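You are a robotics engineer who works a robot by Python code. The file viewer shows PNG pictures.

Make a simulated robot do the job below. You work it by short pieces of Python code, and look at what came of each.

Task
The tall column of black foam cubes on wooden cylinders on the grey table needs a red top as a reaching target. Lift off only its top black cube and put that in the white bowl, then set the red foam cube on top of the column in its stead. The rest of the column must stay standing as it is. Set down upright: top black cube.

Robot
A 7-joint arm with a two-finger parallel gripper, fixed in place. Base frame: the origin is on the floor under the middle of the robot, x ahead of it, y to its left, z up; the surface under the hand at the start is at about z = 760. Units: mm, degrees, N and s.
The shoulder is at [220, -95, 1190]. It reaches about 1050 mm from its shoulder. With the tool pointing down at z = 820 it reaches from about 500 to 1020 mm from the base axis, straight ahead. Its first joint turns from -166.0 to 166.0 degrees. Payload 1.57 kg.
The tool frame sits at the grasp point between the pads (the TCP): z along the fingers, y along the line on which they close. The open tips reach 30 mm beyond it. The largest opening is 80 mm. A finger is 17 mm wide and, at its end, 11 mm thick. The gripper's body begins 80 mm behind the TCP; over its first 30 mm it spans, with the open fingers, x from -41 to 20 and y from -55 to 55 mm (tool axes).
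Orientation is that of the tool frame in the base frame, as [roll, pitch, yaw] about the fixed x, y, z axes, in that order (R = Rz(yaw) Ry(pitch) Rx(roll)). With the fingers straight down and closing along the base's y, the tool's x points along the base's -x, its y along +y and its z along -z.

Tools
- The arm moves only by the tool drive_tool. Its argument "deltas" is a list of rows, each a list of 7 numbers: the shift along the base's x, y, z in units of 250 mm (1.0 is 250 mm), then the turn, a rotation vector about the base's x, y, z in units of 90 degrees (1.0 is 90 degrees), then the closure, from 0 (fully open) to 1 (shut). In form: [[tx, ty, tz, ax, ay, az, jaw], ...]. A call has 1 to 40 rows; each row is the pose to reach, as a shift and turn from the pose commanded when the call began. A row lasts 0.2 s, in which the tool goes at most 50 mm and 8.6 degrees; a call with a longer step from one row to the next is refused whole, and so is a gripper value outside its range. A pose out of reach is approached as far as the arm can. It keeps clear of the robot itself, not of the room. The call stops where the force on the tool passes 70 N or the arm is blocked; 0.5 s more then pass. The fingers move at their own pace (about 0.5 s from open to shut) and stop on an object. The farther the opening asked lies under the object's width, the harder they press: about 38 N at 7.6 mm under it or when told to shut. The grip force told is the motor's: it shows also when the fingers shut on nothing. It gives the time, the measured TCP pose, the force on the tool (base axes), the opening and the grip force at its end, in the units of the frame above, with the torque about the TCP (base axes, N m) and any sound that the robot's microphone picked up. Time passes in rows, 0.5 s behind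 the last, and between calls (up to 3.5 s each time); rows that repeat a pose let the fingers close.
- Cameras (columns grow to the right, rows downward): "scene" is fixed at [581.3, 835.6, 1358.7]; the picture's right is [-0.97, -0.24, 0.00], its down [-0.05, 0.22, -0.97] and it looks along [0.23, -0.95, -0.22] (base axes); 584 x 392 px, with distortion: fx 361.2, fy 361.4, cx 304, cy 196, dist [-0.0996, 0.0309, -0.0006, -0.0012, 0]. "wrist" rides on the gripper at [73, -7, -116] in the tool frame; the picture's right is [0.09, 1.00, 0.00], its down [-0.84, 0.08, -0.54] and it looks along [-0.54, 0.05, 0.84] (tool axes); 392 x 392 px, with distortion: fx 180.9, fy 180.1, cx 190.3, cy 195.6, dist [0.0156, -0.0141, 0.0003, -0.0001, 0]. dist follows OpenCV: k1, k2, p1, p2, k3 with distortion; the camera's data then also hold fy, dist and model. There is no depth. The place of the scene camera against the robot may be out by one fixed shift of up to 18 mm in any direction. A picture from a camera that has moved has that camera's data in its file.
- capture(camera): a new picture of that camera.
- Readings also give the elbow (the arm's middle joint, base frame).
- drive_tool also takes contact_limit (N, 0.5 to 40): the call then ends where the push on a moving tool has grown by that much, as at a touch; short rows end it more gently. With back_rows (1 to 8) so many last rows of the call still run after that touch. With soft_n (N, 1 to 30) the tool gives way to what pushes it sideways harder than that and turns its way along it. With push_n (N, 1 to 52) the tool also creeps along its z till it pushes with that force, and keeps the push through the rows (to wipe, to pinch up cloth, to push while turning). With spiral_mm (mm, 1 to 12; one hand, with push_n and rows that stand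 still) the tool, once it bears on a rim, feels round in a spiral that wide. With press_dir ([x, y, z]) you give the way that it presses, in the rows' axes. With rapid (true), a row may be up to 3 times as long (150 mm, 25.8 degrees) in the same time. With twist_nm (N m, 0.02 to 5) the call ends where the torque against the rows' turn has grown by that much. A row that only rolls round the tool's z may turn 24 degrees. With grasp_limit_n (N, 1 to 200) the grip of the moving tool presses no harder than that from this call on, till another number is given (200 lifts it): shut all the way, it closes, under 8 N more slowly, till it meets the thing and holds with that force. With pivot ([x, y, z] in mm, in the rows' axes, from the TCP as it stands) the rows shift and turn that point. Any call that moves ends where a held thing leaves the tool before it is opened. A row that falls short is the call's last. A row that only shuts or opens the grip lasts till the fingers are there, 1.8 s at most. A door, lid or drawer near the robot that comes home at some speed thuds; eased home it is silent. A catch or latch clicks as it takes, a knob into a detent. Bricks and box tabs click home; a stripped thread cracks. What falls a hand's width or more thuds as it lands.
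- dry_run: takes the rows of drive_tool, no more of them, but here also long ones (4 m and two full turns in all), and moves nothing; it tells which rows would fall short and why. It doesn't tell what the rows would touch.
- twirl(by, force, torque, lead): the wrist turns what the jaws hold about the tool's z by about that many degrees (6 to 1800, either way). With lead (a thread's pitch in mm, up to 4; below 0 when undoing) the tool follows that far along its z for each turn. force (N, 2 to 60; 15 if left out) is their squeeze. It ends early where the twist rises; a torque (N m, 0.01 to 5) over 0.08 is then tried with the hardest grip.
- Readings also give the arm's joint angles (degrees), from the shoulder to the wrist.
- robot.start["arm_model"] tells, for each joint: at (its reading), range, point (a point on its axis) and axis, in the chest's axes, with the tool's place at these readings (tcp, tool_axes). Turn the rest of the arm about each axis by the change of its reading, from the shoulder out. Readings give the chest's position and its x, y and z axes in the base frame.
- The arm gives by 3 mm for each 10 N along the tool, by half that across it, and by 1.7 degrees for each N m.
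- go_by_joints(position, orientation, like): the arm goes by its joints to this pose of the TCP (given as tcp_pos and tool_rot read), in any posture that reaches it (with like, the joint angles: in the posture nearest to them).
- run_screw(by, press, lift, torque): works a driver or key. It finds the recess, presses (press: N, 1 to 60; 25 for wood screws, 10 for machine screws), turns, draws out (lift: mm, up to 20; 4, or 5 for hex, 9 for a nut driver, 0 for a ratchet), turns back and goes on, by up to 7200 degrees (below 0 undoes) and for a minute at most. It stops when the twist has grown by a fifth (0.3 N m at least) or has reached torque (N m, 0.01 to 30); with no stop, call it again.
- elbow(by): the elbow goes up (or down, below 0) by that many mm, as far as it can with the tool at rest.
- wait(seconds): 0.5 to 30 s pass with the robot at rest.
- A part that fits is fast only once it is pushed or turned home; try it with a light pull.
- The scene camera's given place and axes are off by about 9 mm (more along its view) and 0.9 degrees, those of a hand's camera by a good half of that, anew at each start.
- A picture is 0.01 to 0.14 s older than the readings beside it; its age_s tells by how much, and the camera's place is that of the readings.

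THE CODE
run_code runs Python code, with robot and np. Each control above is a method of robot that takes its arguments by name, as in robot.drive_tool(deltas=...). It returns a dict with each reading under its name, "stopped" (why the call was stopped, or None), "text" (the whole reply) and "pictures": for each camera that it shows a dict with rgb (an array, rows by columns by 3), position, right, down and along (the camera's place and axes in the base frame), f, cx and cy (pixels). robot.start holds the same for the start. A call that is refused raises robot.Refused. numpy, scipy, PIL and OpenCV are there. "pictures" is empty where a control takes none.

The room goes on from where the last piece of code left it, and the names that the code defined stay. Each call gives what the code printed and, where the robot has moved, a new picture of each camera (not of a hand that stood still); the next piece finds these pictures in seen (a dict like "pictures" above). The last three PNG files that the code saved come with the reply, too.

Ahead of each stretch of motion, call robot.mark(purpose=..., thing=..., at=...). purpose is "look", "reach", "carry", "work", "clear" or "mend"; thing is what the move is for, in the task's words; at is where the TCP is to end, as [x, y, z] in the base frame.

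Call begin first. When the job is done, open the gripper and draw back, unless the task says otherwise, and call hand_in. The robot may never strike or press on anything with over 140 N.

Request:
begin()

```text
The code runs in /workdir/runs/start0.
clock: 0.0
tcp_pos: [530.9, 32.4, 1517.2]
tool_rot: [179.9, 0.0, -179.9]
ft_force: [0.1, -0.1, -0.3]
torque: [-0.05, 0.02, 0.01]
opening: 79.9
finger_force: 0.0
joint angles: [-14.6, -9.8, 6.2, 88.0, -44.1, 127.1, -24.2]
elbow: [184.2, -99.8, 1626.5]
chest position: [221.0, 0.2, 1188.5]
chest axes: [[1.0, -0.0002, -0.0007], [0.0002, 1.0, 0.0004], [0.0007, -0.0004, 1.0]]
at 0 s; pictures: scene, wrist
```

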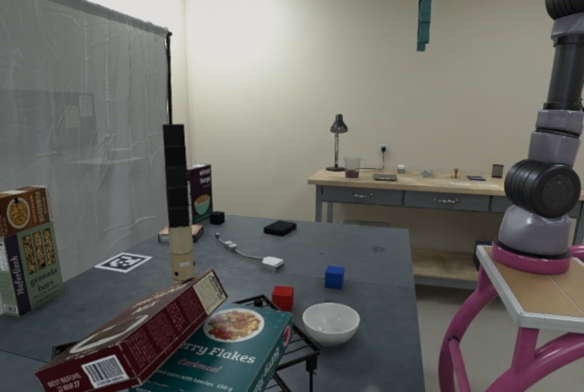

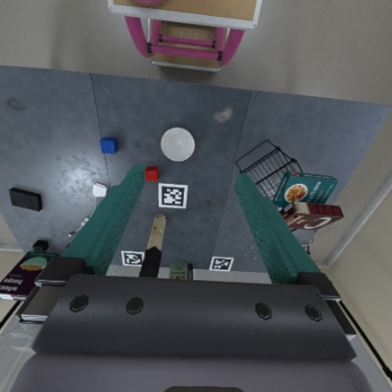

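```python
import cv2
from PIL import Image
s=robot.start
print({k:v for k,v in s.items() if k not in('pictures',)})
for c,p in s['pictures'].items():
    print(c,{k:v for k,v in p.items() if k!='rgb'})
def up(p,box,sc,name,gam=1.0):
    im=p['rgb'][box[1]:box[3],box[0]:box[2]]
    im=(255*(im/255.)**gam).astype(np.uint8)
    im=cv2.resize(im,None,fx=sc,fy=sc,interpolation=cv2.INTER_CUBIC)
    Image.fromarray(im).save(name)
up(s['pictures']['scene'],(0,0,584,392),2.5,'a.png',0.8)
up(s['pictures']['wrist'],(0,0,392,392),3,'b.png',0.8)
up(s['pictures']['scene'],(140,110,230,300),6,'c.png',0.5)
```

```text
{'stopped': None, 'text': 'clock: 0.0\ntcp_pos: [530.9, 32.4, 1517.2]\ntool_rot: [179.9, 0.0, -179.9]\nft_force: [0.1, -0.1, -0.3]\ntorque: [-0.05, 0.02, 0.01]\nopening: 79.9\nfinger_force: 0.0\njoint angles: [-14.6, -9.8, 6.2, 88.0, -44.1, 127.1, -24.2]\nelbow: [184.2, -99.8, 1626.5]\nchest position: [221.0, 0.2, 1188.5]\nchest axes: [[1.0, -0.0002, -0.0007], [0.0002, 1.0, 0.0004], [0.0007, -0.0004, 1.0]]', 'clock': 0.0, 'tcp_pos': [530.9, 32.4, 1517.2], 'tool_rot': [179.9, 0.0, -179.9], 'ft_force': [0.1, -0.1, -0.3], 'torque': [-0.05, 0.02, 0.01], 'opening': 79.9, 'finger_force': 0.0, 'joint angles': [-14.6, -9.8, 6.2, 88.0, -44.1, 127.1, -24.2], 'elbow': [184.2, -99.8, 1626.5], 'chest position': [221.0, 0.2, 1188.5], 'chest axes': [[1.0, -0.0002, -0.0007], [0.0002, 1.0, 0.0004], [0.0007, -0.0004, 1.0]], 'arm_model': {'at': [-14.55, -9.82, 6.24, 88.05, -44.06, 127.15, -24.22], 'range': [[-164.0, 164.0], [-84.0, 118.0], [-147.0, 147.0], [2.0, 147.0], [-164.0, 164.0], [-164.0, 164.0], [-172.0, 172.0]], 'point': [[-0.8, -94.6, -149.3], [-0.9, -94.5, 0.7], [-22.5, -100.1, 129.1], [-35.6, -98.7, 435.8], [69.2, -57.8, 500.6], [308.8, 33.9, 553.9], [308.9, 33.9, 483.9]], 'axis':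 [[0.0007, -0.0004, -1.0], [-0.2513, 0.9679, -0.0006], [-0.1658, -0.0425, 0.9852], [-0.3535, 0.9352, -0.0192], [0.9144, 0.3498, 0.2036], [0.3561, 0.7897, -0.4995], [0.0009, 0.0004, -1.0]], 'slides': [False, False, False, False, False, False, False], 'tcp': [309.0, 34.0, 328.9], 'tool_axes': [[-1.0, 0.0005, -0.0009], [0.0005, 1.0, 0.0004], [0.0009, 0.0004, -1.0]]}}
scene {'position': array([ 581.3,  835.6, 1358.7]), 'right': array([-0.971 , -0.2391,  0.    ]), 'down': array([-0.0531,  0.2159, -0.975 ]), 'along': array([ 0.2331, -0.9467, -0.2223]), 'f': 361.2, 'cx': 304.0, 'cy': 196.0, 'fy': 361.4, 'dist': array([-0.0996,  0.0309, -0.0006, -0.0012,  0.    ]), 'model': 'radial', 'age_s': 0.045}
wrist {'position': array([ 458.6,   26.4, 1634.2]), 'right': array([-0.0908,  0.9959,  0.    ]), 'down': array([0.8381, 0.0763, 0.5402]), 'along': array([ 0.5381,  0.0491, -0.8415]), 'f': 180.9, 'cx': 190.3, 'cy': 195.6, 'fy': 180.1, 'dist': array([ 0.0156, -0.0141,  0.0003, -0.0001,  0.    ]), 'model': 'radial', 'age_s': 0.042}
at 0 s; pictures: a.png, b.png, c.png
```

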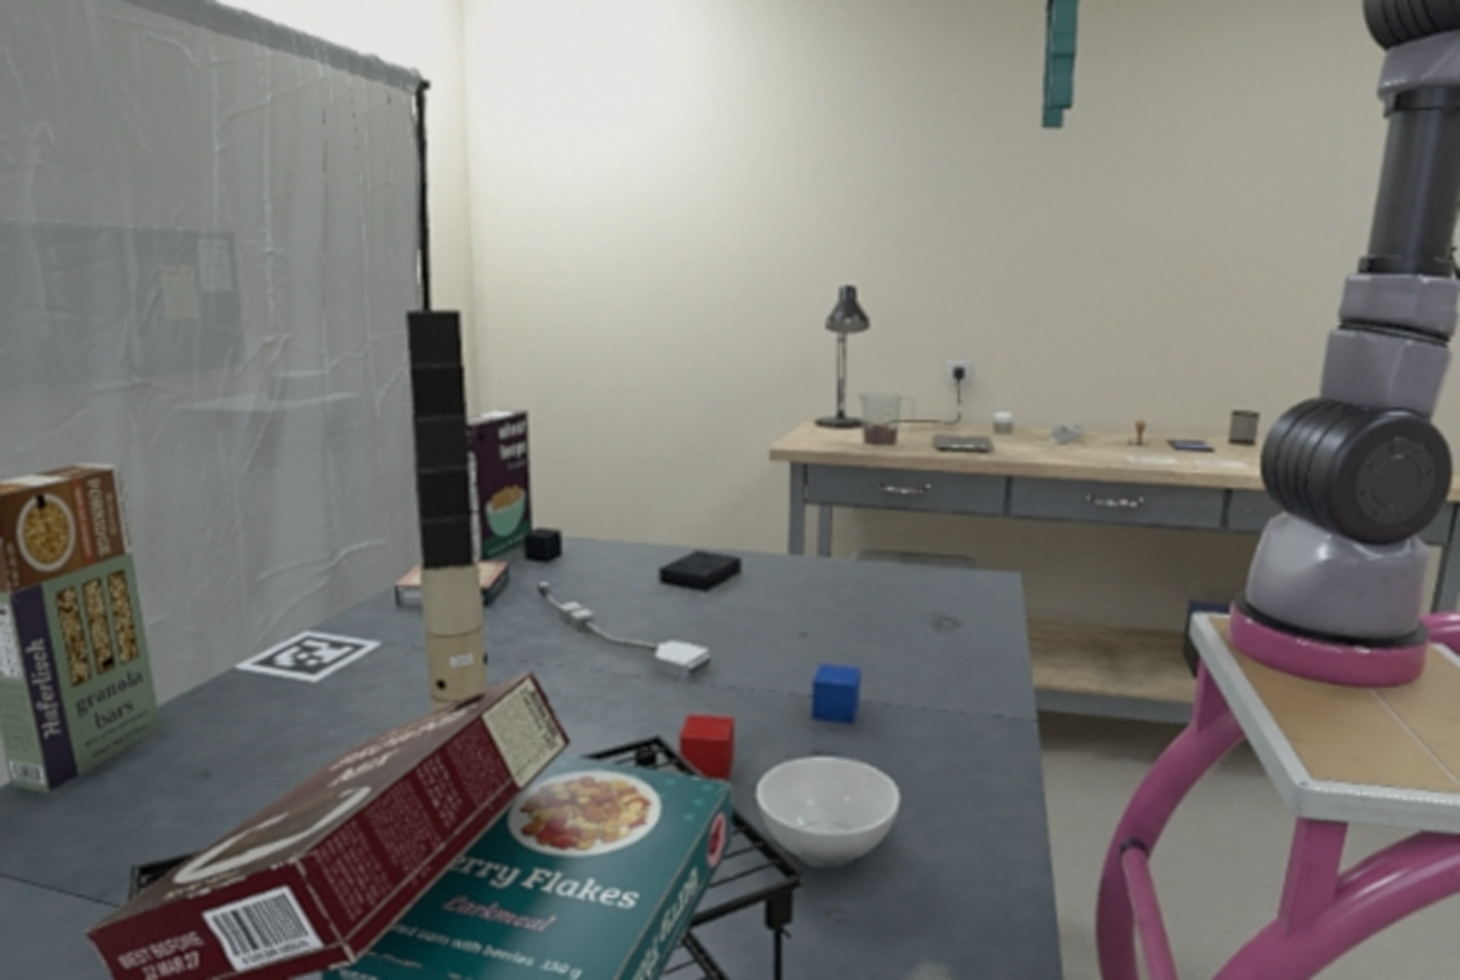

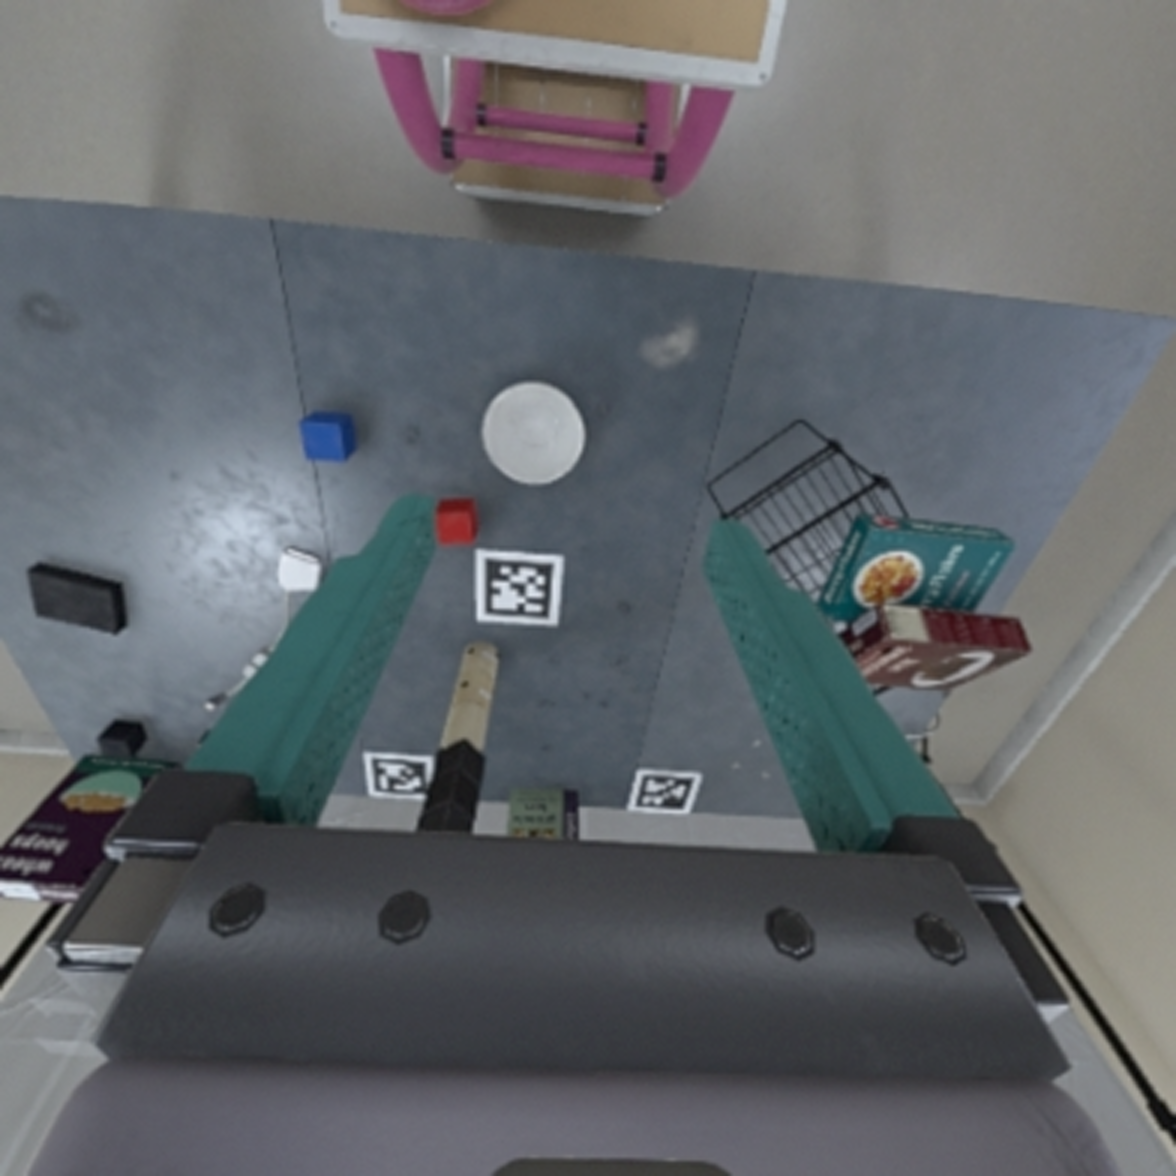

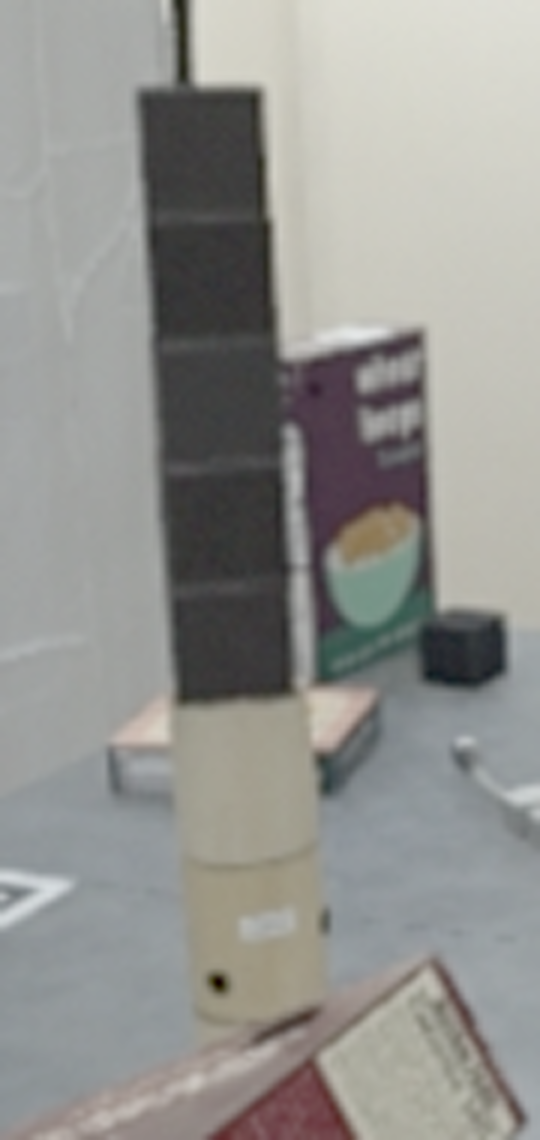

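```python
def avgcap(cam,n=6):
    ps=[robot.capture(camera=cam)['pictures'][cam] for _ in range(n)]
    p=dict(ps[0]); p['rgb']=np.mean([q['rgb'].astype(float) for q in ps],0)
    return p
S0=avgcap('scene');W0=avgcap('wrist')
def K(p): return np.array([[p['f'],0,p['cx']],[0,p['fy'],p['cy']],[0,0,1.]])
def Rc(p):
    M=np.array([p['right'],p['down'],p['along']],float)
    u,_,vt=np.linalg.svd(M); return u@vt
def ray(p,uv):
    n=cv2.undistortPointsIter(np.array([[uv]],float),K(p),np.array(p['dist'],float),None,None,(3,100,1e-9))[0,0]
    d=Rc(p).T@np.array([n[0],n[1],1.]); return np.array(p['position'],float),d/np.linalg.norm(d)
def proj(p,X):
    X=np.atleast_2d(np.array(X,float)); Xc=(X-p['position'])@Rc(p).T
    return cv2.projectPoints(Xc,np.zeros(3),np.zeros(3),K(p),np.array(p['dist'],float))[0][:,0]
def atz(p,uv,z):
    o,d=ray(p,uv); return o+d*(z-o[2])/d[2]
def tri(obs):
    A=np.zeros((3,3));b=np.zeros(3);rs=[ray(p,uv) for p,uv in obs]
    for o,d in rs:
        M=np.eye(3)-np.outer(d,d);A+=M;b+=M@o
    X=np.linalg.solve(A,b)
    return X,[np.linalg.norm(np.cross(X-o,d)) for o,d in rs]
def zoom(p,box,sc,name,gam=1.0,step=10,pts=None,lines=None,gain=1):
    im=np.clip(p['rgb'][box[1]:box[3],box[0]:box[2]].astype(float)*gain,0,255)
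    im=(255*(im/255.)**gam).astype(np.uint8)
    im=cv2.resize(im,None,fx=sc,fy=sc,interpolation=cv2.INTER_CUBIC)
    T=lambda u,v:(int(round((u-box[0]+.5)*sc-.5)),int(round((v-box[1]+.5)*sc-.5)))
    for u in range((box[0]//step+1)*step,box[2],step):
        x=T(u,0)[0];cv2.line(im,(x,0),(x,8),(255,255,0),1);cv2.putText(im,str(u),(x-12,20),0,.4,(255,255,0),1)
    for v in range((box[1]//step+1)*step,box[3],step):
        y=T(0,v)[1];cv2.line(im,(0,y),(8,y),(255,255,0),1);cv2.putText(im,str(v),(10,y+4),0,.4,(255,255,0),1)
    if pts is not None:
        for u,v in pts: cv2.drawMarker(im,T(u,v),(0,255,0),cv2.MARKER_CROSS,8,1)
    if lines is not None:
        for a,b in lines: cv2.line(im,T(*a),T(*b),(0,255,0),1,cv2.LINE_AA)
    Image.fromarray(im).save(name)
zoom(S0,(255,255,375,355),9,'a.png',0.8)
zoom(W0,(90,120,205,215),9,'b.png',0.8)
zoom(W0,(115,205,195,285),12,'c.png',0.55)
```

```text
at 0 s; pictures: a.png, b.png, c.png
```

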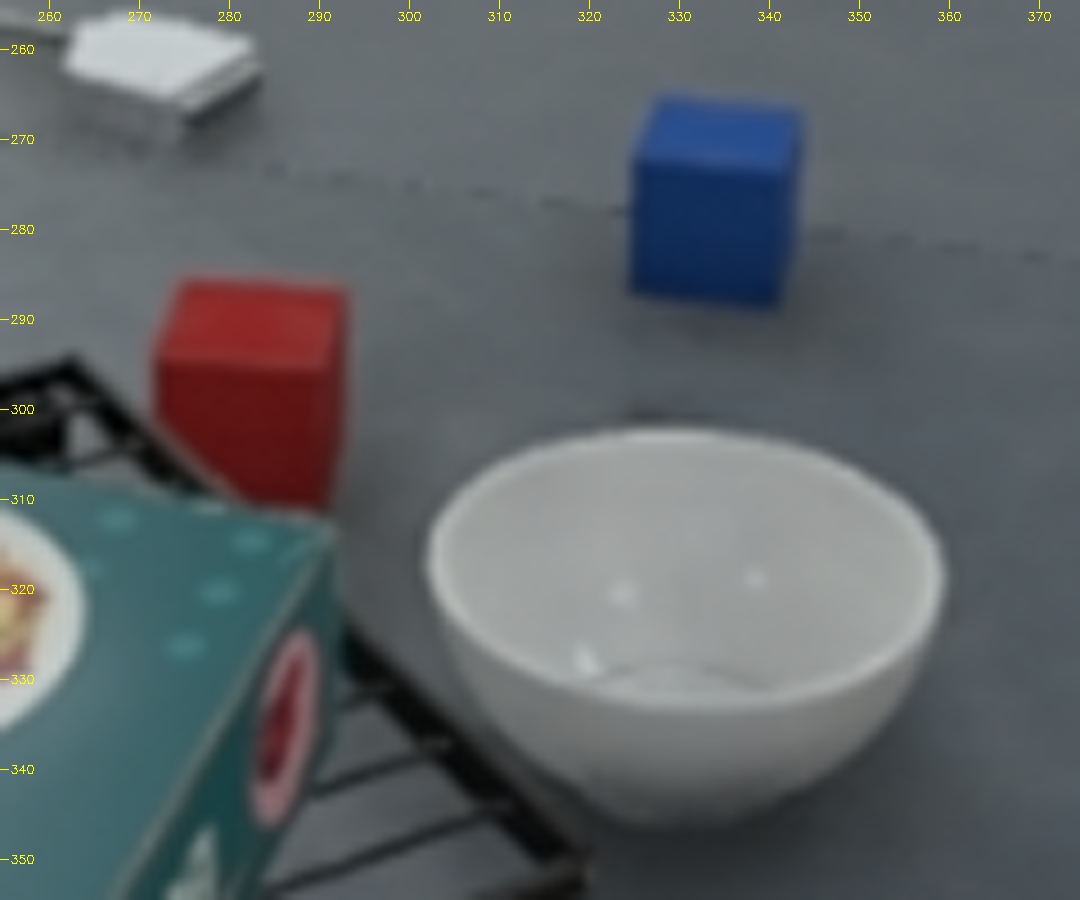

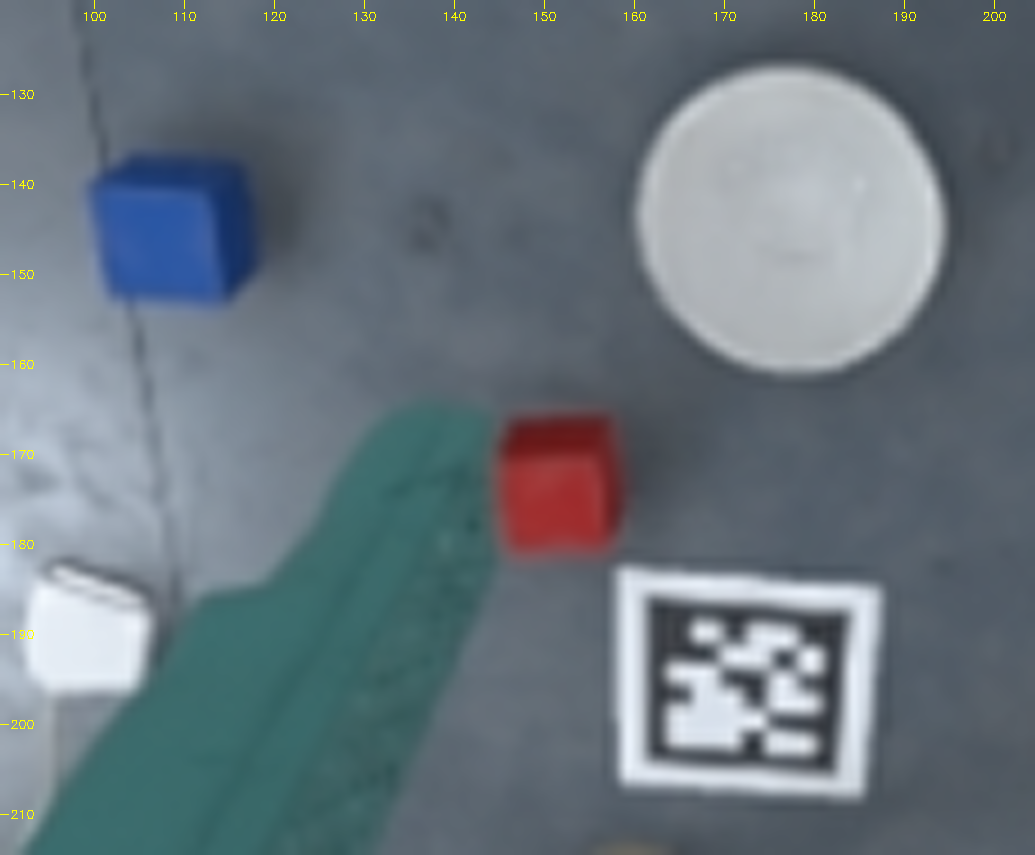

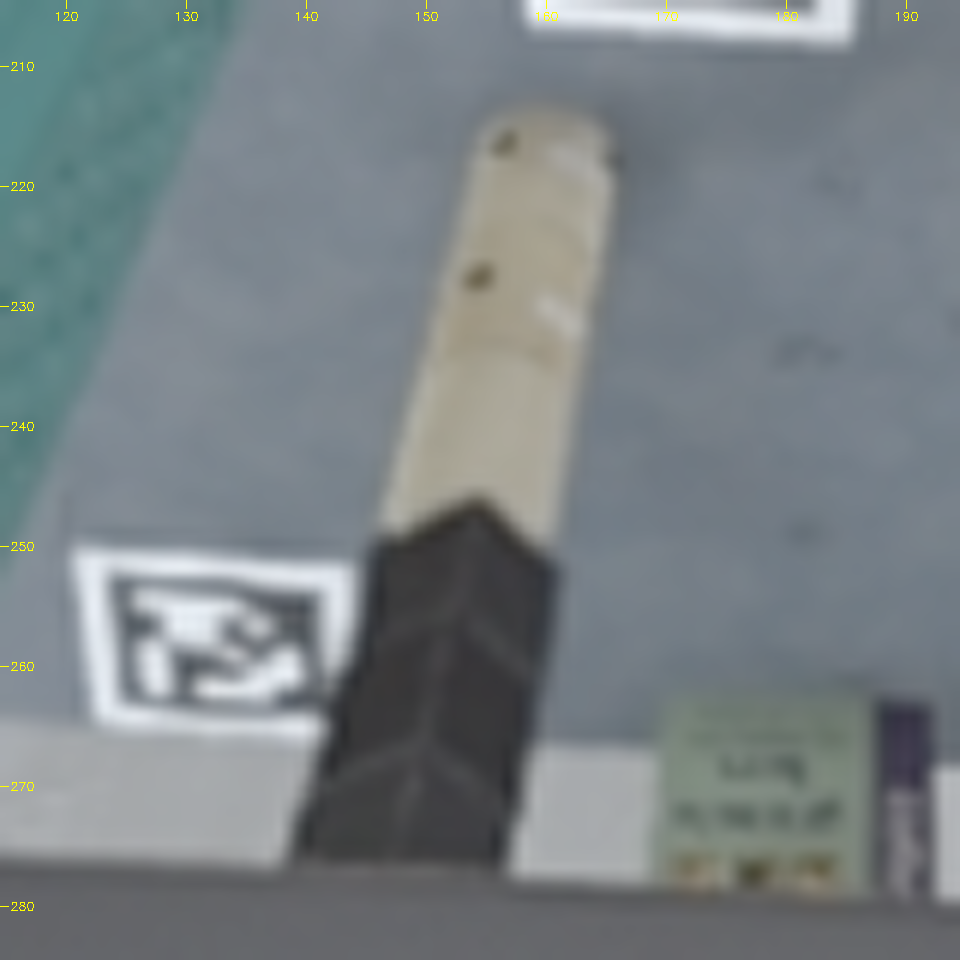

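```python
np.set_printoptions(precision=1,suppress=True)
pairs={'red_top':((282.3,290.3),(151,175.3)),'blue_top':((334.2,269.3),(107.3,146.3)),'bowl_rim':((330.8,317.0),(177.3,143.9)),
 'tag':((123.5,262.3),(132.8,258.3))}
for k,(a,b) in pairs.items(): print(k,tri([(S0,a),(W0,b)]))
print('tag',atz(S0,(123.5,262.3),760),atz(W0,(132.8,258.3),760))
print('col base',atz(W0,(159.5,213.3),760))
print('col bottom black',tri([(S0,(179.8,225.5)),(W0,(153,250.5))]))
zoom(S0,(150,115,205,180),15,'a.png',0.5,step=5)
zoom(S0,(150,170,205,240),15,'b.png',0.5,step=5)
zoom(S0,(400,0,450,60),15,'c.png',0.8,step=5)
print(proj(S0,[[530.9,32.4+45,1517.2-30],[530.9,32.4-45,1517.2-30]]))
```

```text
red_top (array([ 881.4, -131.1,  827. ]), [np.float64(7.410018032009398), np.float64(7.410018032009377)])
blue_top (array([ 751.7, -323. ,  827.7]), [np.float64(6.585997441267055), np.float64(6.585997441266837)])
bowl_rim (array([709.9,  -9.5, 832.7]), [np.float64(6.3287500428995775), np.float64(6.3287500428998555)])
tag (array([1611.5, -292.6,  767.3]), [np.float64(9.985927941931868), np.float64(9.985927941932019)])
tag [1644.1 -319.4  760. ] [1604.9 -294.4  760. ]
col base [1163.5  -98.7  760. ]
col bottom black (array([1199.4,  -93.3, 1022.6]), [np.float64(5.080314008893406), np.float64(5.08031400889344)])
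[[423.3  47.3]
 [420.1  54.7]]
at 0 s; pictures: a.png, b.png, c.png
```

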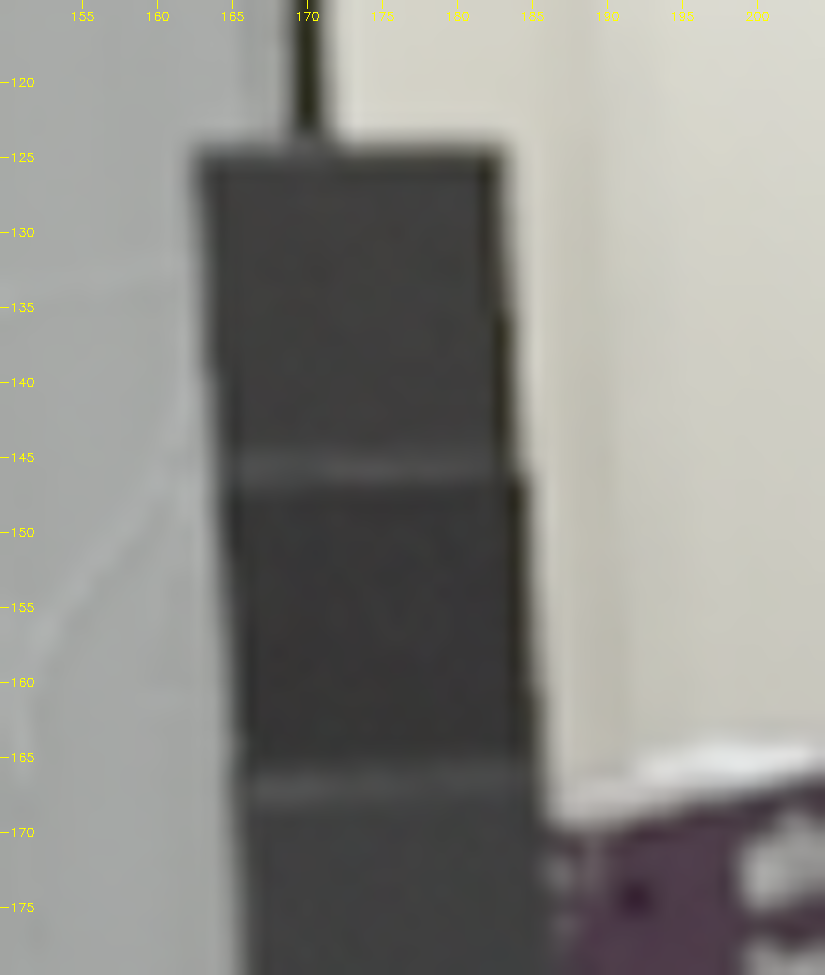

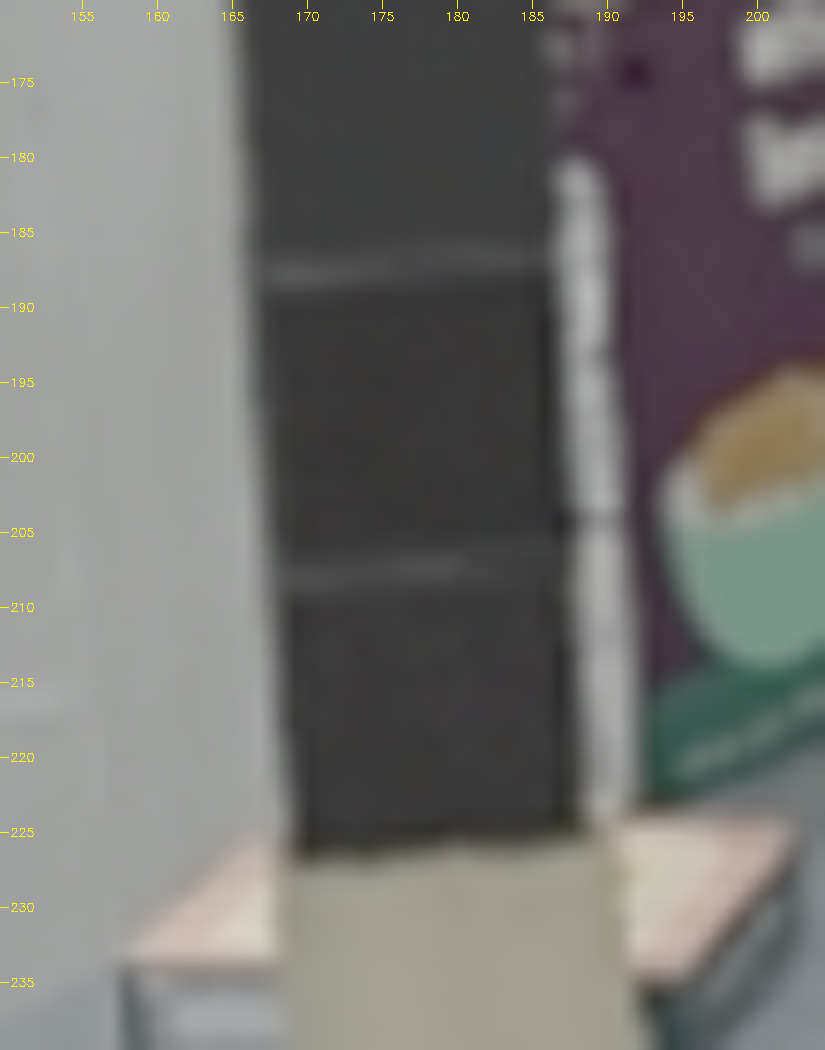

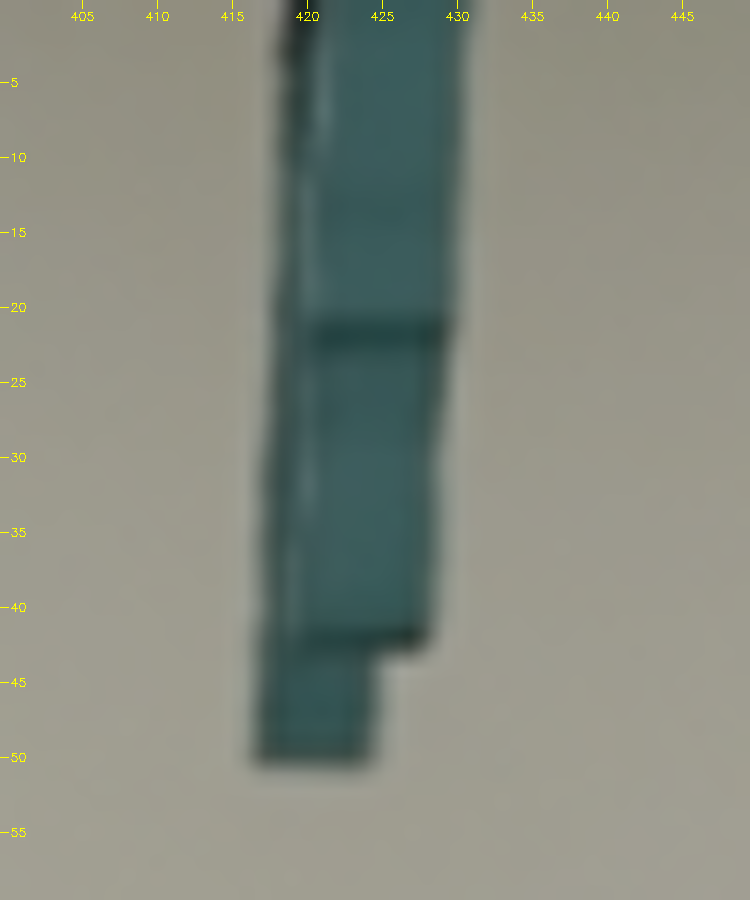

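```python
from scipy.spatial.transform import Rotation as Ro
from scipy.optimize import least_squares
am=s['arm_model'];CP=np.array(s['chest position']);CA=np.array(s['chest axes']).T
q0=np.array(am['at']);PT=np.array(am['point']);AX=np.array(am['axis']);AX/=np.linalg.norm(AX,axis=1)[:,None];RG=np.array(am['range'])
def fk(q,full=False):
    R=np.eye(3);t=np.zeros(3);pts=[]
    for i in range(7):
        pts.append(CA@(R@PT[i]+t)+CP)
        Ri=Ro.from_rotvec(AX[i]*np.radians(q[i]-q0[i])).as_matrix()
        t=t+R@(PT[i]-Ri@PT[i]);R=R@Ri
    p=CA@(R@np.array(am['tcp'])+t)+CP;Rt=CA@R@np.array(am['tool_axes']).T
    return (p,Rt,pts) if full else (p,Rt)
print(fk(q0))
def Rtool(head,pitch,camup=True):
    h,p=np.radians([head,pitch]);z=np.array([np.cos(p)*np.cos(h),np.cos(p)*np.sin(h),-np.sin(p)])
    x=np.array([np.sin(p)*np.cos(h),np.sin(p)*np.sin(h),np.cos(p)])*(1 if camup else -1)
    return np.array([x,np.cross(z,x),z]).T
def rpy(R): return Ro.from_matrix(R).as_euler('xyz',degrees=True)
def Rof(r): return Ro.from_euler('xyz',r,degrees=True).as_matrix()
def ik(p,R,qi,w=0.01):
    def f(q):
        a,B=fk(q);return np.r_[a-p,200*Ro.from_matrix(B@R.T).as_rotvec(),w*(q-qi)]
    r=least_squares(f,np.clip(qi,RG[:,0]+1,RG[:,1]-1),bounds=(RG[:,0],RG[:,1]))
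    return r.x,np.linalg.norm(r.fun[:6])
# column levels seen from the scene camera
def atdist(p,uv,c,off=0):
    o,d=ray(p,uv);D=np.linalg.norm(np.array(c[:2])-o[:2])+off;return o+d*D/np.linalg.norm(d[:2])
for uv in [(172.8,124.8),(174,145.5),(175.3,166.3),(176.5,187),(177.8,207),(179,226.2)]: print(atdist(S0,uv,(1199,-93),-30))
print(np.linalg.norm(atdist(S0,(163,135),(1199,-93),-30)-atdist(S0,(183.7,135),(1199,-93),-30)))
rng=np.random.default_rng(0)
for pitch in (0,15,25,35):
    R=Rtool(34,pitch);p=np.array([1199,-93,1295])-R[:,2]*20
    sol=[]
    for k in range(8):
        q,e=ik(p,R,rng.uniform(RG[:,0],RG[:,1])*0.7,0.001);sol.append((e,q))
    sol.sort(key=lambda a:a[0])
    print(pitch)
    for e,q in sol[:4]: print('  ',round(e,1),q)
```

```text
(array([ 530.2,   34. , 1517.2]), array([[-1.,  0.,  0.],
       [ 0.,  1.,  0.],
       [-0.,  0., -1.]]))
[1183.7  -67.1 1331.4]
[1184.2  -66.8 1273.2]
[1184.7  -66.5 1213.6]
[1185.5  -65.9 1153. ]
[1186.2  -65.4 1092.9]
[1187.2  -64.8 1033.8]
56.31946816223751
0
   0.0 [ -3.1  67.  -41.3  42.1 115.7  68.3  59.4]
   0.0 [ 11.1  62.6   3.6  42.1 -64.3 -52.  -97.3]
   0.0 [  17.9   64.1   24.1   42.1  -83.3  -43.8 -100.4]
   0.0 [  25.7   69.8   52.9   42.1 -117.2  -32.4  -97. ]
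15
   0.0 [ -3.2  69.6 -57.4  31.4 -37.7 -69.  -59.2]
   0.0 [ 24.6  77.1  88.4  31.4 -46.1  42.3 121.1]
   0.0 [18.3 65.8 36.1 31.5 23.7 42.3 96.7]
   0.0 [ -2.9  69.2 -55.6  31.4 -39.4 -68.5 -59.7]
25
   5.1 [  8.4  70.2  -3.1  11.4  36.7  61.6 106.4]
   5.1 [ 12.   71.3  37.8  11.3  -5.   59.  111.7]
   5.1 [ 13.8  77.4 111.1  11.4 130.1 -63.  -27.5]
   5.1 [  3.9  72.8 -59.9  11.3 -52.2 -68.3 -39.3]
35
   22.8 [  7.   68.4  -3.8  11.3  25.4  65.1 112.9]
   22.8 [  8.5  68.5  11.1  11.3  10.5  64.1 114.7]
   22.8 [  8.7  68.5  13.9  11.4   7.7  63.9 115.1]
   22.8 [ 12.9  72.7  79.6  11.3 154.1 -65.2 -22.1]
at 0 s; pictures: none, as the robot has not moved
```

```python
cur={'p':np.array(s['tcp_pos']),'R':Rof(s['tool_rot']),'j':0.}
def row(p,R,j,c=None):
    c=c or cur
    return list((np.array(p)-c['p'])/250)+list(np.degrees(Ro.from_matrix(R@c['R'].T).as_rotvec())/90)+[j]
for pitch in (10,20,25):
  for cu in (True,False):
    R=Rtool(34,pitch,cu);p=np.array([1199,-93,1305])-R[:,2]*20
    r=robot.dry_run(deltas=[row(p-R[:,2]*120,R,0),row(p,R,0)])
    print(pitch,cu,r['text'])
for z in (825,832):
    print([atz(W0,uv,z) for uv in [(160.2,144),(194.5,144),(177.3,126.8),(177.3,161)]])
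    print([atz(S0,uv,z) for uv in [(302.1,316.5),(359.5,318.3),(330,302),(332,333.3)]])
print([atz(W0,uv,825) for uv in [(145,170),(156.3,169.8),(157.5,180.5),(146,181)]])
print([atz(S0,uv,825) for uv in [(271.6,294.3),(290.8,295.2),(293.2,286.3),(274.7,285.5)]])
```

```text
10 True every row is in reach
10 False every row is in reach
20 True every row is in reach
20 False every row is in reach
25 True would fall short: row 2 (row 2: the arm is stretched; short by 15.0 mm and 0.0 degrees; no clear posture reaches the last pose from here; it does with the tool turned by [4.0, -23.0, -19.0] degrees about the base axes)
25 False would fall short: row 2 (row 2: the arm is stretched; short by 18.0 mm and 0.0 degrees; no clear posture reaches the last pose from here; it does with the tool turned by [4.0, -23.0, -19.0] degrees about the base axes)
[array([713.1, -85.9, 825. ]), array([699.1,  67.3, 825. ]), array([632.4, -13.4, 825. ]), array([787. ,  -5.4, 825. ])]
[array([794.5,  -9.4, 825. ]), array([642., -36., 825.]), array([ 734.5, -104.4,  825. ]), array([702.5,  49. , 825. ])]
[array([710.9, -84.9, 832. ]), array([697. ,  66.9, 832. ]), array([630.9, -13. , 832. ]), array([784.2,  -5.1, 832. ])]
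[array([791.7,   1.7, 832. ]), array([641.2, -24.6, 832. ]), array([732.5, -92.1, 832. ]), array([700.9,  59.3, 832. ])]
[array([ 847.9, -159.4,  825. ]), array([ 841.8, -104.7,  825. ]), array([900.5, -99.3, 825. ]), array([ 908.6, -157.1,  825. ])]
[array([ 915., -108.,  825.]), array([ 856.9, -116.8,  825. ]), array([ 865.4, -174.9,  825. ]), array([ 924.2, -165.8,  825. ])]
at 0 s; pictures: scene, wrist
```

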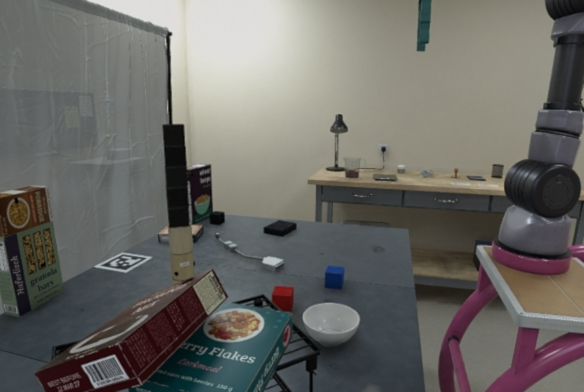

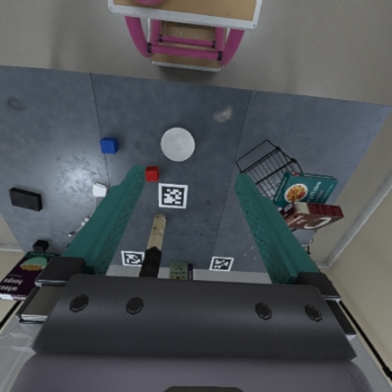

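```python
A=[atz(W0,uv,1027) for uv in [(145.3,249.8),(154.3,245.6),(161.3,251.8)]]
print(A,np.degrees(np.arctan2(*(A[2]-A[1])[1::-1])),np.degrees(np.arctan2(*(A[0]-A[1])[1::-1]))+90,(A[0]+A[2])/2)
from scipy.spatial.transform import Slerp
def sm(t): t=np.clip(t,0,1);return t*t*(3-2*t)
def slerp(R0,R1,t): return Ro.from_rotvec(Ro.from_matrix(R1@R0.T).as_rotvec()*t).as_matrix()@R0
def timed(fn,vmax=42,wmax=7.5,acc=0.25,dec=None):
    """fn(u)->(p,R,jaw); returns poses per row with eased ends"""
    dec=dec or acc
    us=np.linspace(0,1,801);P=[fn(u) for u in us]
    ds=np.array([max(np.linalg.norm(b[0]-a[0])/vmax,np.degrees(Ro.from_matrix(b[1]@a[1].T).magnitude())/wmax,1e-6) for a,b in zip(P,P[1:])])
    sc=np.r_[0,np.cumsum(ds)];m=(sc[1:]+sc[:-1])/2
    v=np.minimum(1,np.minimum(np.sqrt(2*acc*m),np.sqrt(2*dec*(sc[-1]-m))))
    t=np.r_[0,np.cumsum(ds/v)];n=int(np.ceil(t[-1]))
    return [fn(np.interp(t[-1]*k/n,t,us)) for k in range(1,n+1)]
def rows_of(poses): return [[float(x) for x in row(*a)] for a in poses]
def go(poses,**kw):
    global last
    r=robot.drive_tool(deltas=rows_of(poses),**kw);last=r
    if r['stopped']: cur.update(p=np.array(r['tcp_pos']),R=Rof(r['tool_rot']))
    else: cur.update(p=np.array(poses[-1][0],float),R=poses[-1][1],j=poses[-1][2])
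    print(r['stopped']);print(r['text']);return r
def sim(poses,q,every=3):
    q=np.array(q,float)
    for i,(p,R,j) in enumerate(poses):
        q,e=ik(p,R,q,0.05)
        if i%every==0 or i==len(poses)-1: print(i,p,np.round(R[:,2]*100),q,round(e,1),fk(q,True)[2][3])
C=np.array([1197,-93,1305.]);R1=Rtool(34,20);p1=C-R1[:,2]*125
p0=cur['p'].copy();R0=cur['R'].copy()
path=timed(lambda u:(p0+(p1-p0)*u,slerp(R0,R1,u),0.))
print(len(path));sim(path,s['joint angles']);print(robot.dry_run(deltas=rows_of(path))['text'])
```

```text
[array([1184.5, -130.2, 1027. ]), array([1150.4,  -85.6, 1027. ]), array([1192.3,  -51.6, 1027. ])] 39.07945470953801 37.38933994139351 [1188.4  -90.9 1027. ]
25
0 [ 535.1   31.  1515.9] [  -0.    1. -100.] [-14.2  -9.5   5.6  87.9 -43.2 126.7 -24.1] 0.0 [ 188.5  -98.2 1624.5]
3 [ 586.4   13.8 1500.7] [ -3.  15. -99.] [-10.1  -4.7   1.   86.1 -33.  121.9 -17.6] 0.0 [ 224.9  -92.7 1625.6]
6 [ 667.2  -13.4 1476.6] [ -1.  36. -93.] [ -4.3   3.7  -4.8  82.6 -16.9 115.9  -7.8] 0.0 [ 288.3  -92.6 1620.3]
9 [ 747.9  -40.5 1452.5] [  7.  55. -83.] [  0.2  12.3  -9.4  78.7  -0.3 110.3   3. ] 0.0 [ 351.6 -101.5 1605.3]
12 [ 828.7  -67.7 1428.5] [ 20.  67. -71.] [  3.2  20.6 -13.3  74.9  16.9 103.7  15.5] 0.0 [ 409.5 -114.3 1581.9]
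15 [ 909.5  -94.8 1404.4] [ 38.  72. -58.] [  4.7  28.6 -16.7  71.   34.5  95.2  29.9] 0.0 [ 460.5 -125.8 1552.1]
18 [ 990.3 -121.9 1380.3] [ 56.  69. -46.] [  5.   36.3 -19.6  66.2  51.8  84.3  46.2] 0.0 [ 506.2 -132.8 1516.6]
21 [1067.7 -148.  1357.3] [ 72.  59. -37.] [  4.5  44.1 -21.8  59.4  66.6  71.4  64.5] 0.0 [ 547.4 -135.5 1475. ]
24 [1099.6 -158.7 1347.8] [ 78.  53. -34.] [  4.3  47.7 -22.8  55.2  71.7  65.4  73.4] 0.0 [ 564.5 -135.9 1454.1]
every row is in reach
at 0 s; pictures: scene, wrist
```

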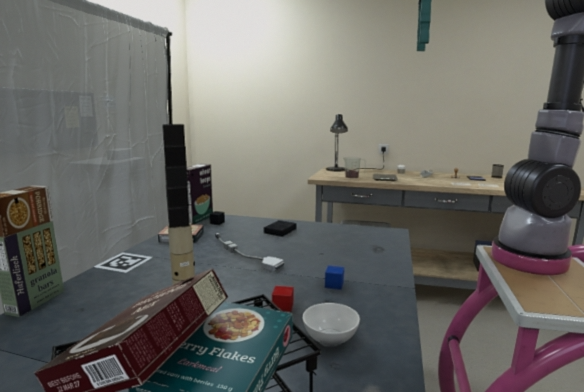

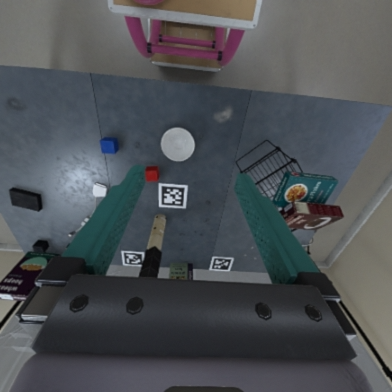

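```python
C=np.array([1192,-92,1305.]);R1=Rtool(36,20);p1=C-R1[:,2]*120
path=timed(lambda u:(p0+(p1-p0)*u,slerp(R0,R1,u),0.))
robot.mark(purpose="reach",thing="top black cube",at=[float(x) for x in C-R1[:,2]*20])
r=go(path)
S1=avgcap('scene');W1=avgcap('wrist');r1=r
zoom(W1,(0,0,392,392),3,'a.png',0.7,step=20)
zoom(S1,(140,40,340,200),6,'b.png',0.7)
```

```text
None
clock: 6.0
tcp_pos: [1100.1, -156.1, 1347.5]
tool_rot: [-179.1, -69.8, 35.3]
ft_force: [0.7, 0.2, -0.3]
torque: [0.0, -0.01, -0.03]
opening: 79.9
finger_force: 0.1
joint angles: [4.6, 48.6, -23.4, 53.4, 70.5, 68.7, 72.9]
elbow: [568.5, -136.3, 1449.9]
joints allow a turn about the tool's z of: [100.0, -300.0]
chest position: [221.5, -0.3, 1188.4]
chest axes: [[1.0, 0.0, -0.0012], [0.0, 1.0, 0.0008], [0.0012, -0.0008, 1.0]]
at 6 s; pictures: scene, wrist, a.png, b.png
```

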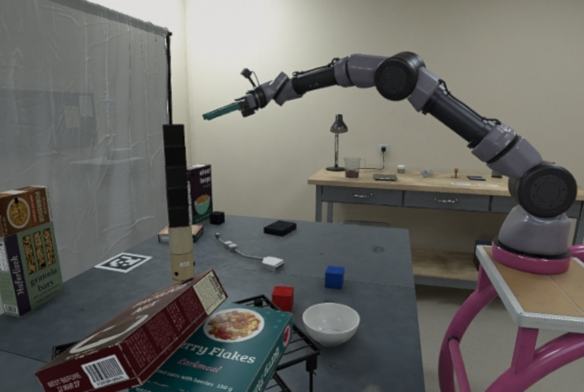

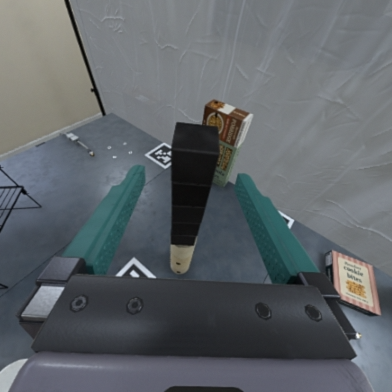

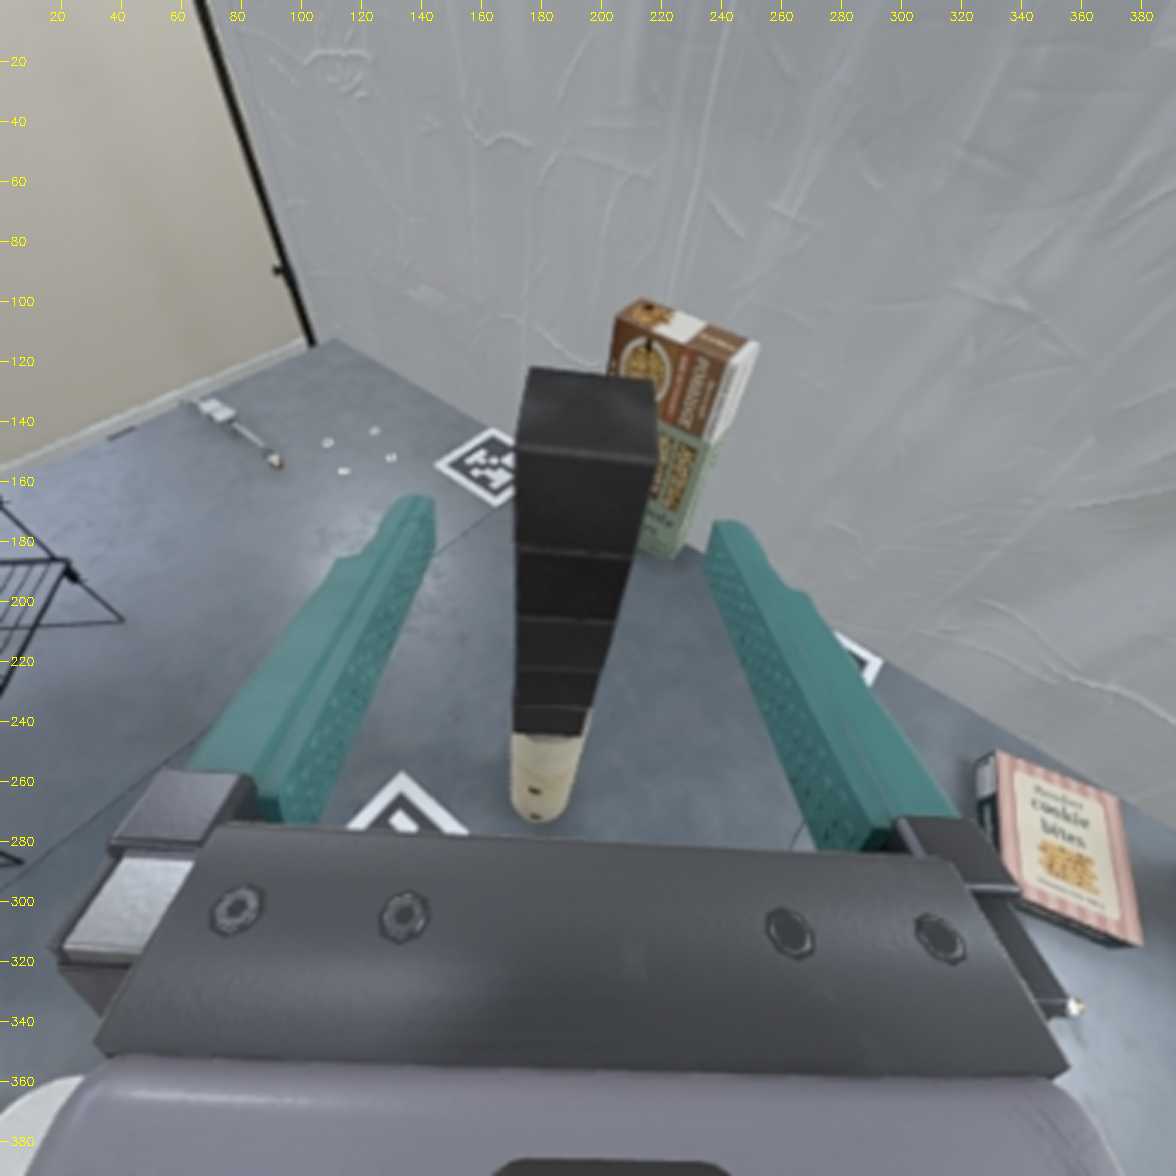

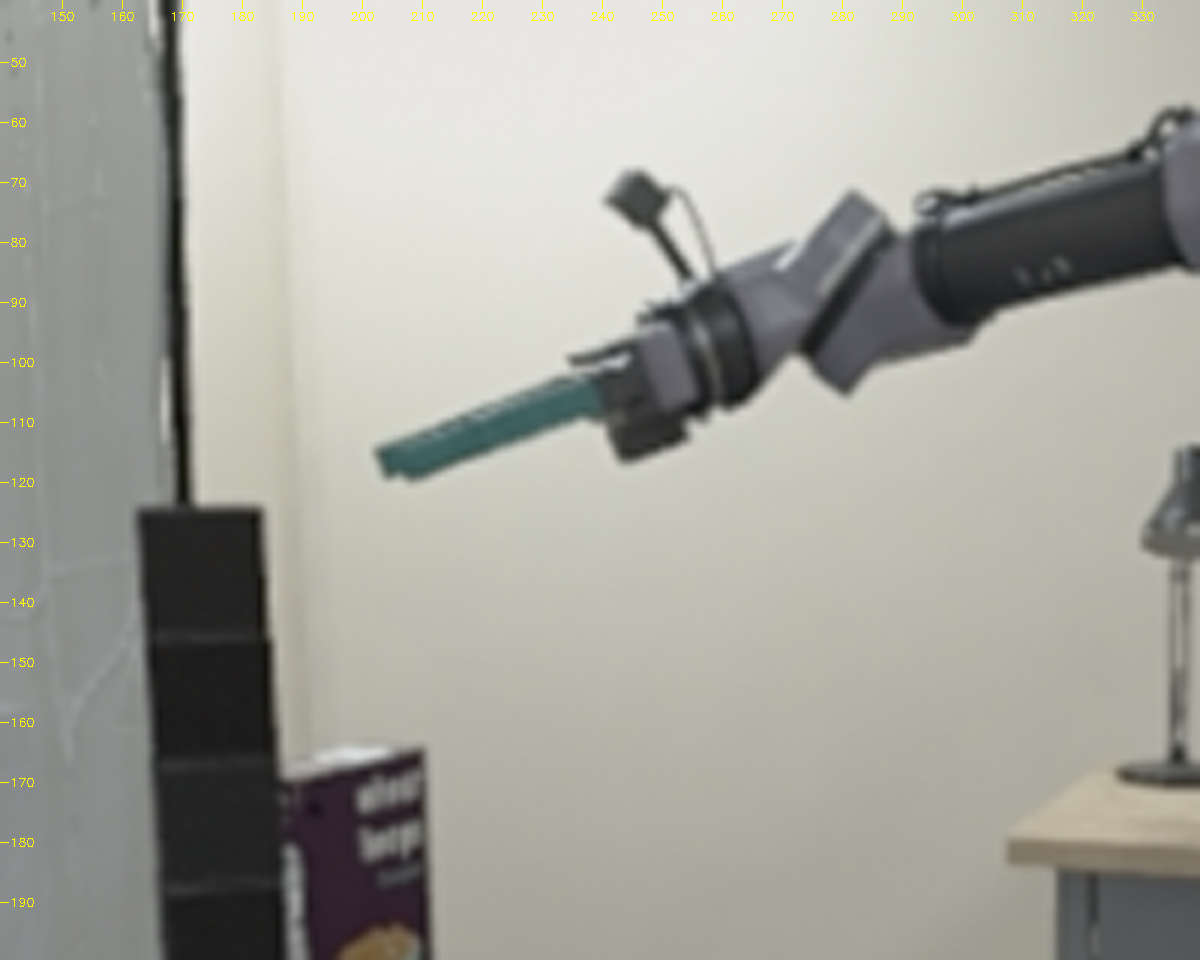

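```python
zoom(W1,(160,115,230,195),13,'a.png',0.55,step=5)
def tp(r,X): return np.array(r['tcp_pos'])+np.atleast_2d(X)@Rof(r['tool_rot']).T
tips=[[x,y,30] for y in(-40,40) for x in(-8.5,8.5)]
print(proj(W1,tp(r1,tips)),proj(S1,tp(r1,tips)))
zoom(W1,(120,150,265,255),8,'b.png',0.6,pts=proj(W1,tp(r1,tips)))
zoom(S1,(155,95,225,155),15,'c.png',0.6,step=5,pts=proj(S1,tp(r1,tips)))
```

```text
[[146.1 182.1]
 [145.3 164.9]
 [232.3 189.1]
 [236.4 172.7]] [[207.7 124.9]
 [205.3 119.3]
 [204.2 124.4]
 [201.9 119.1]]
at 6 s; pictures: a.png, b.png, c.png
```

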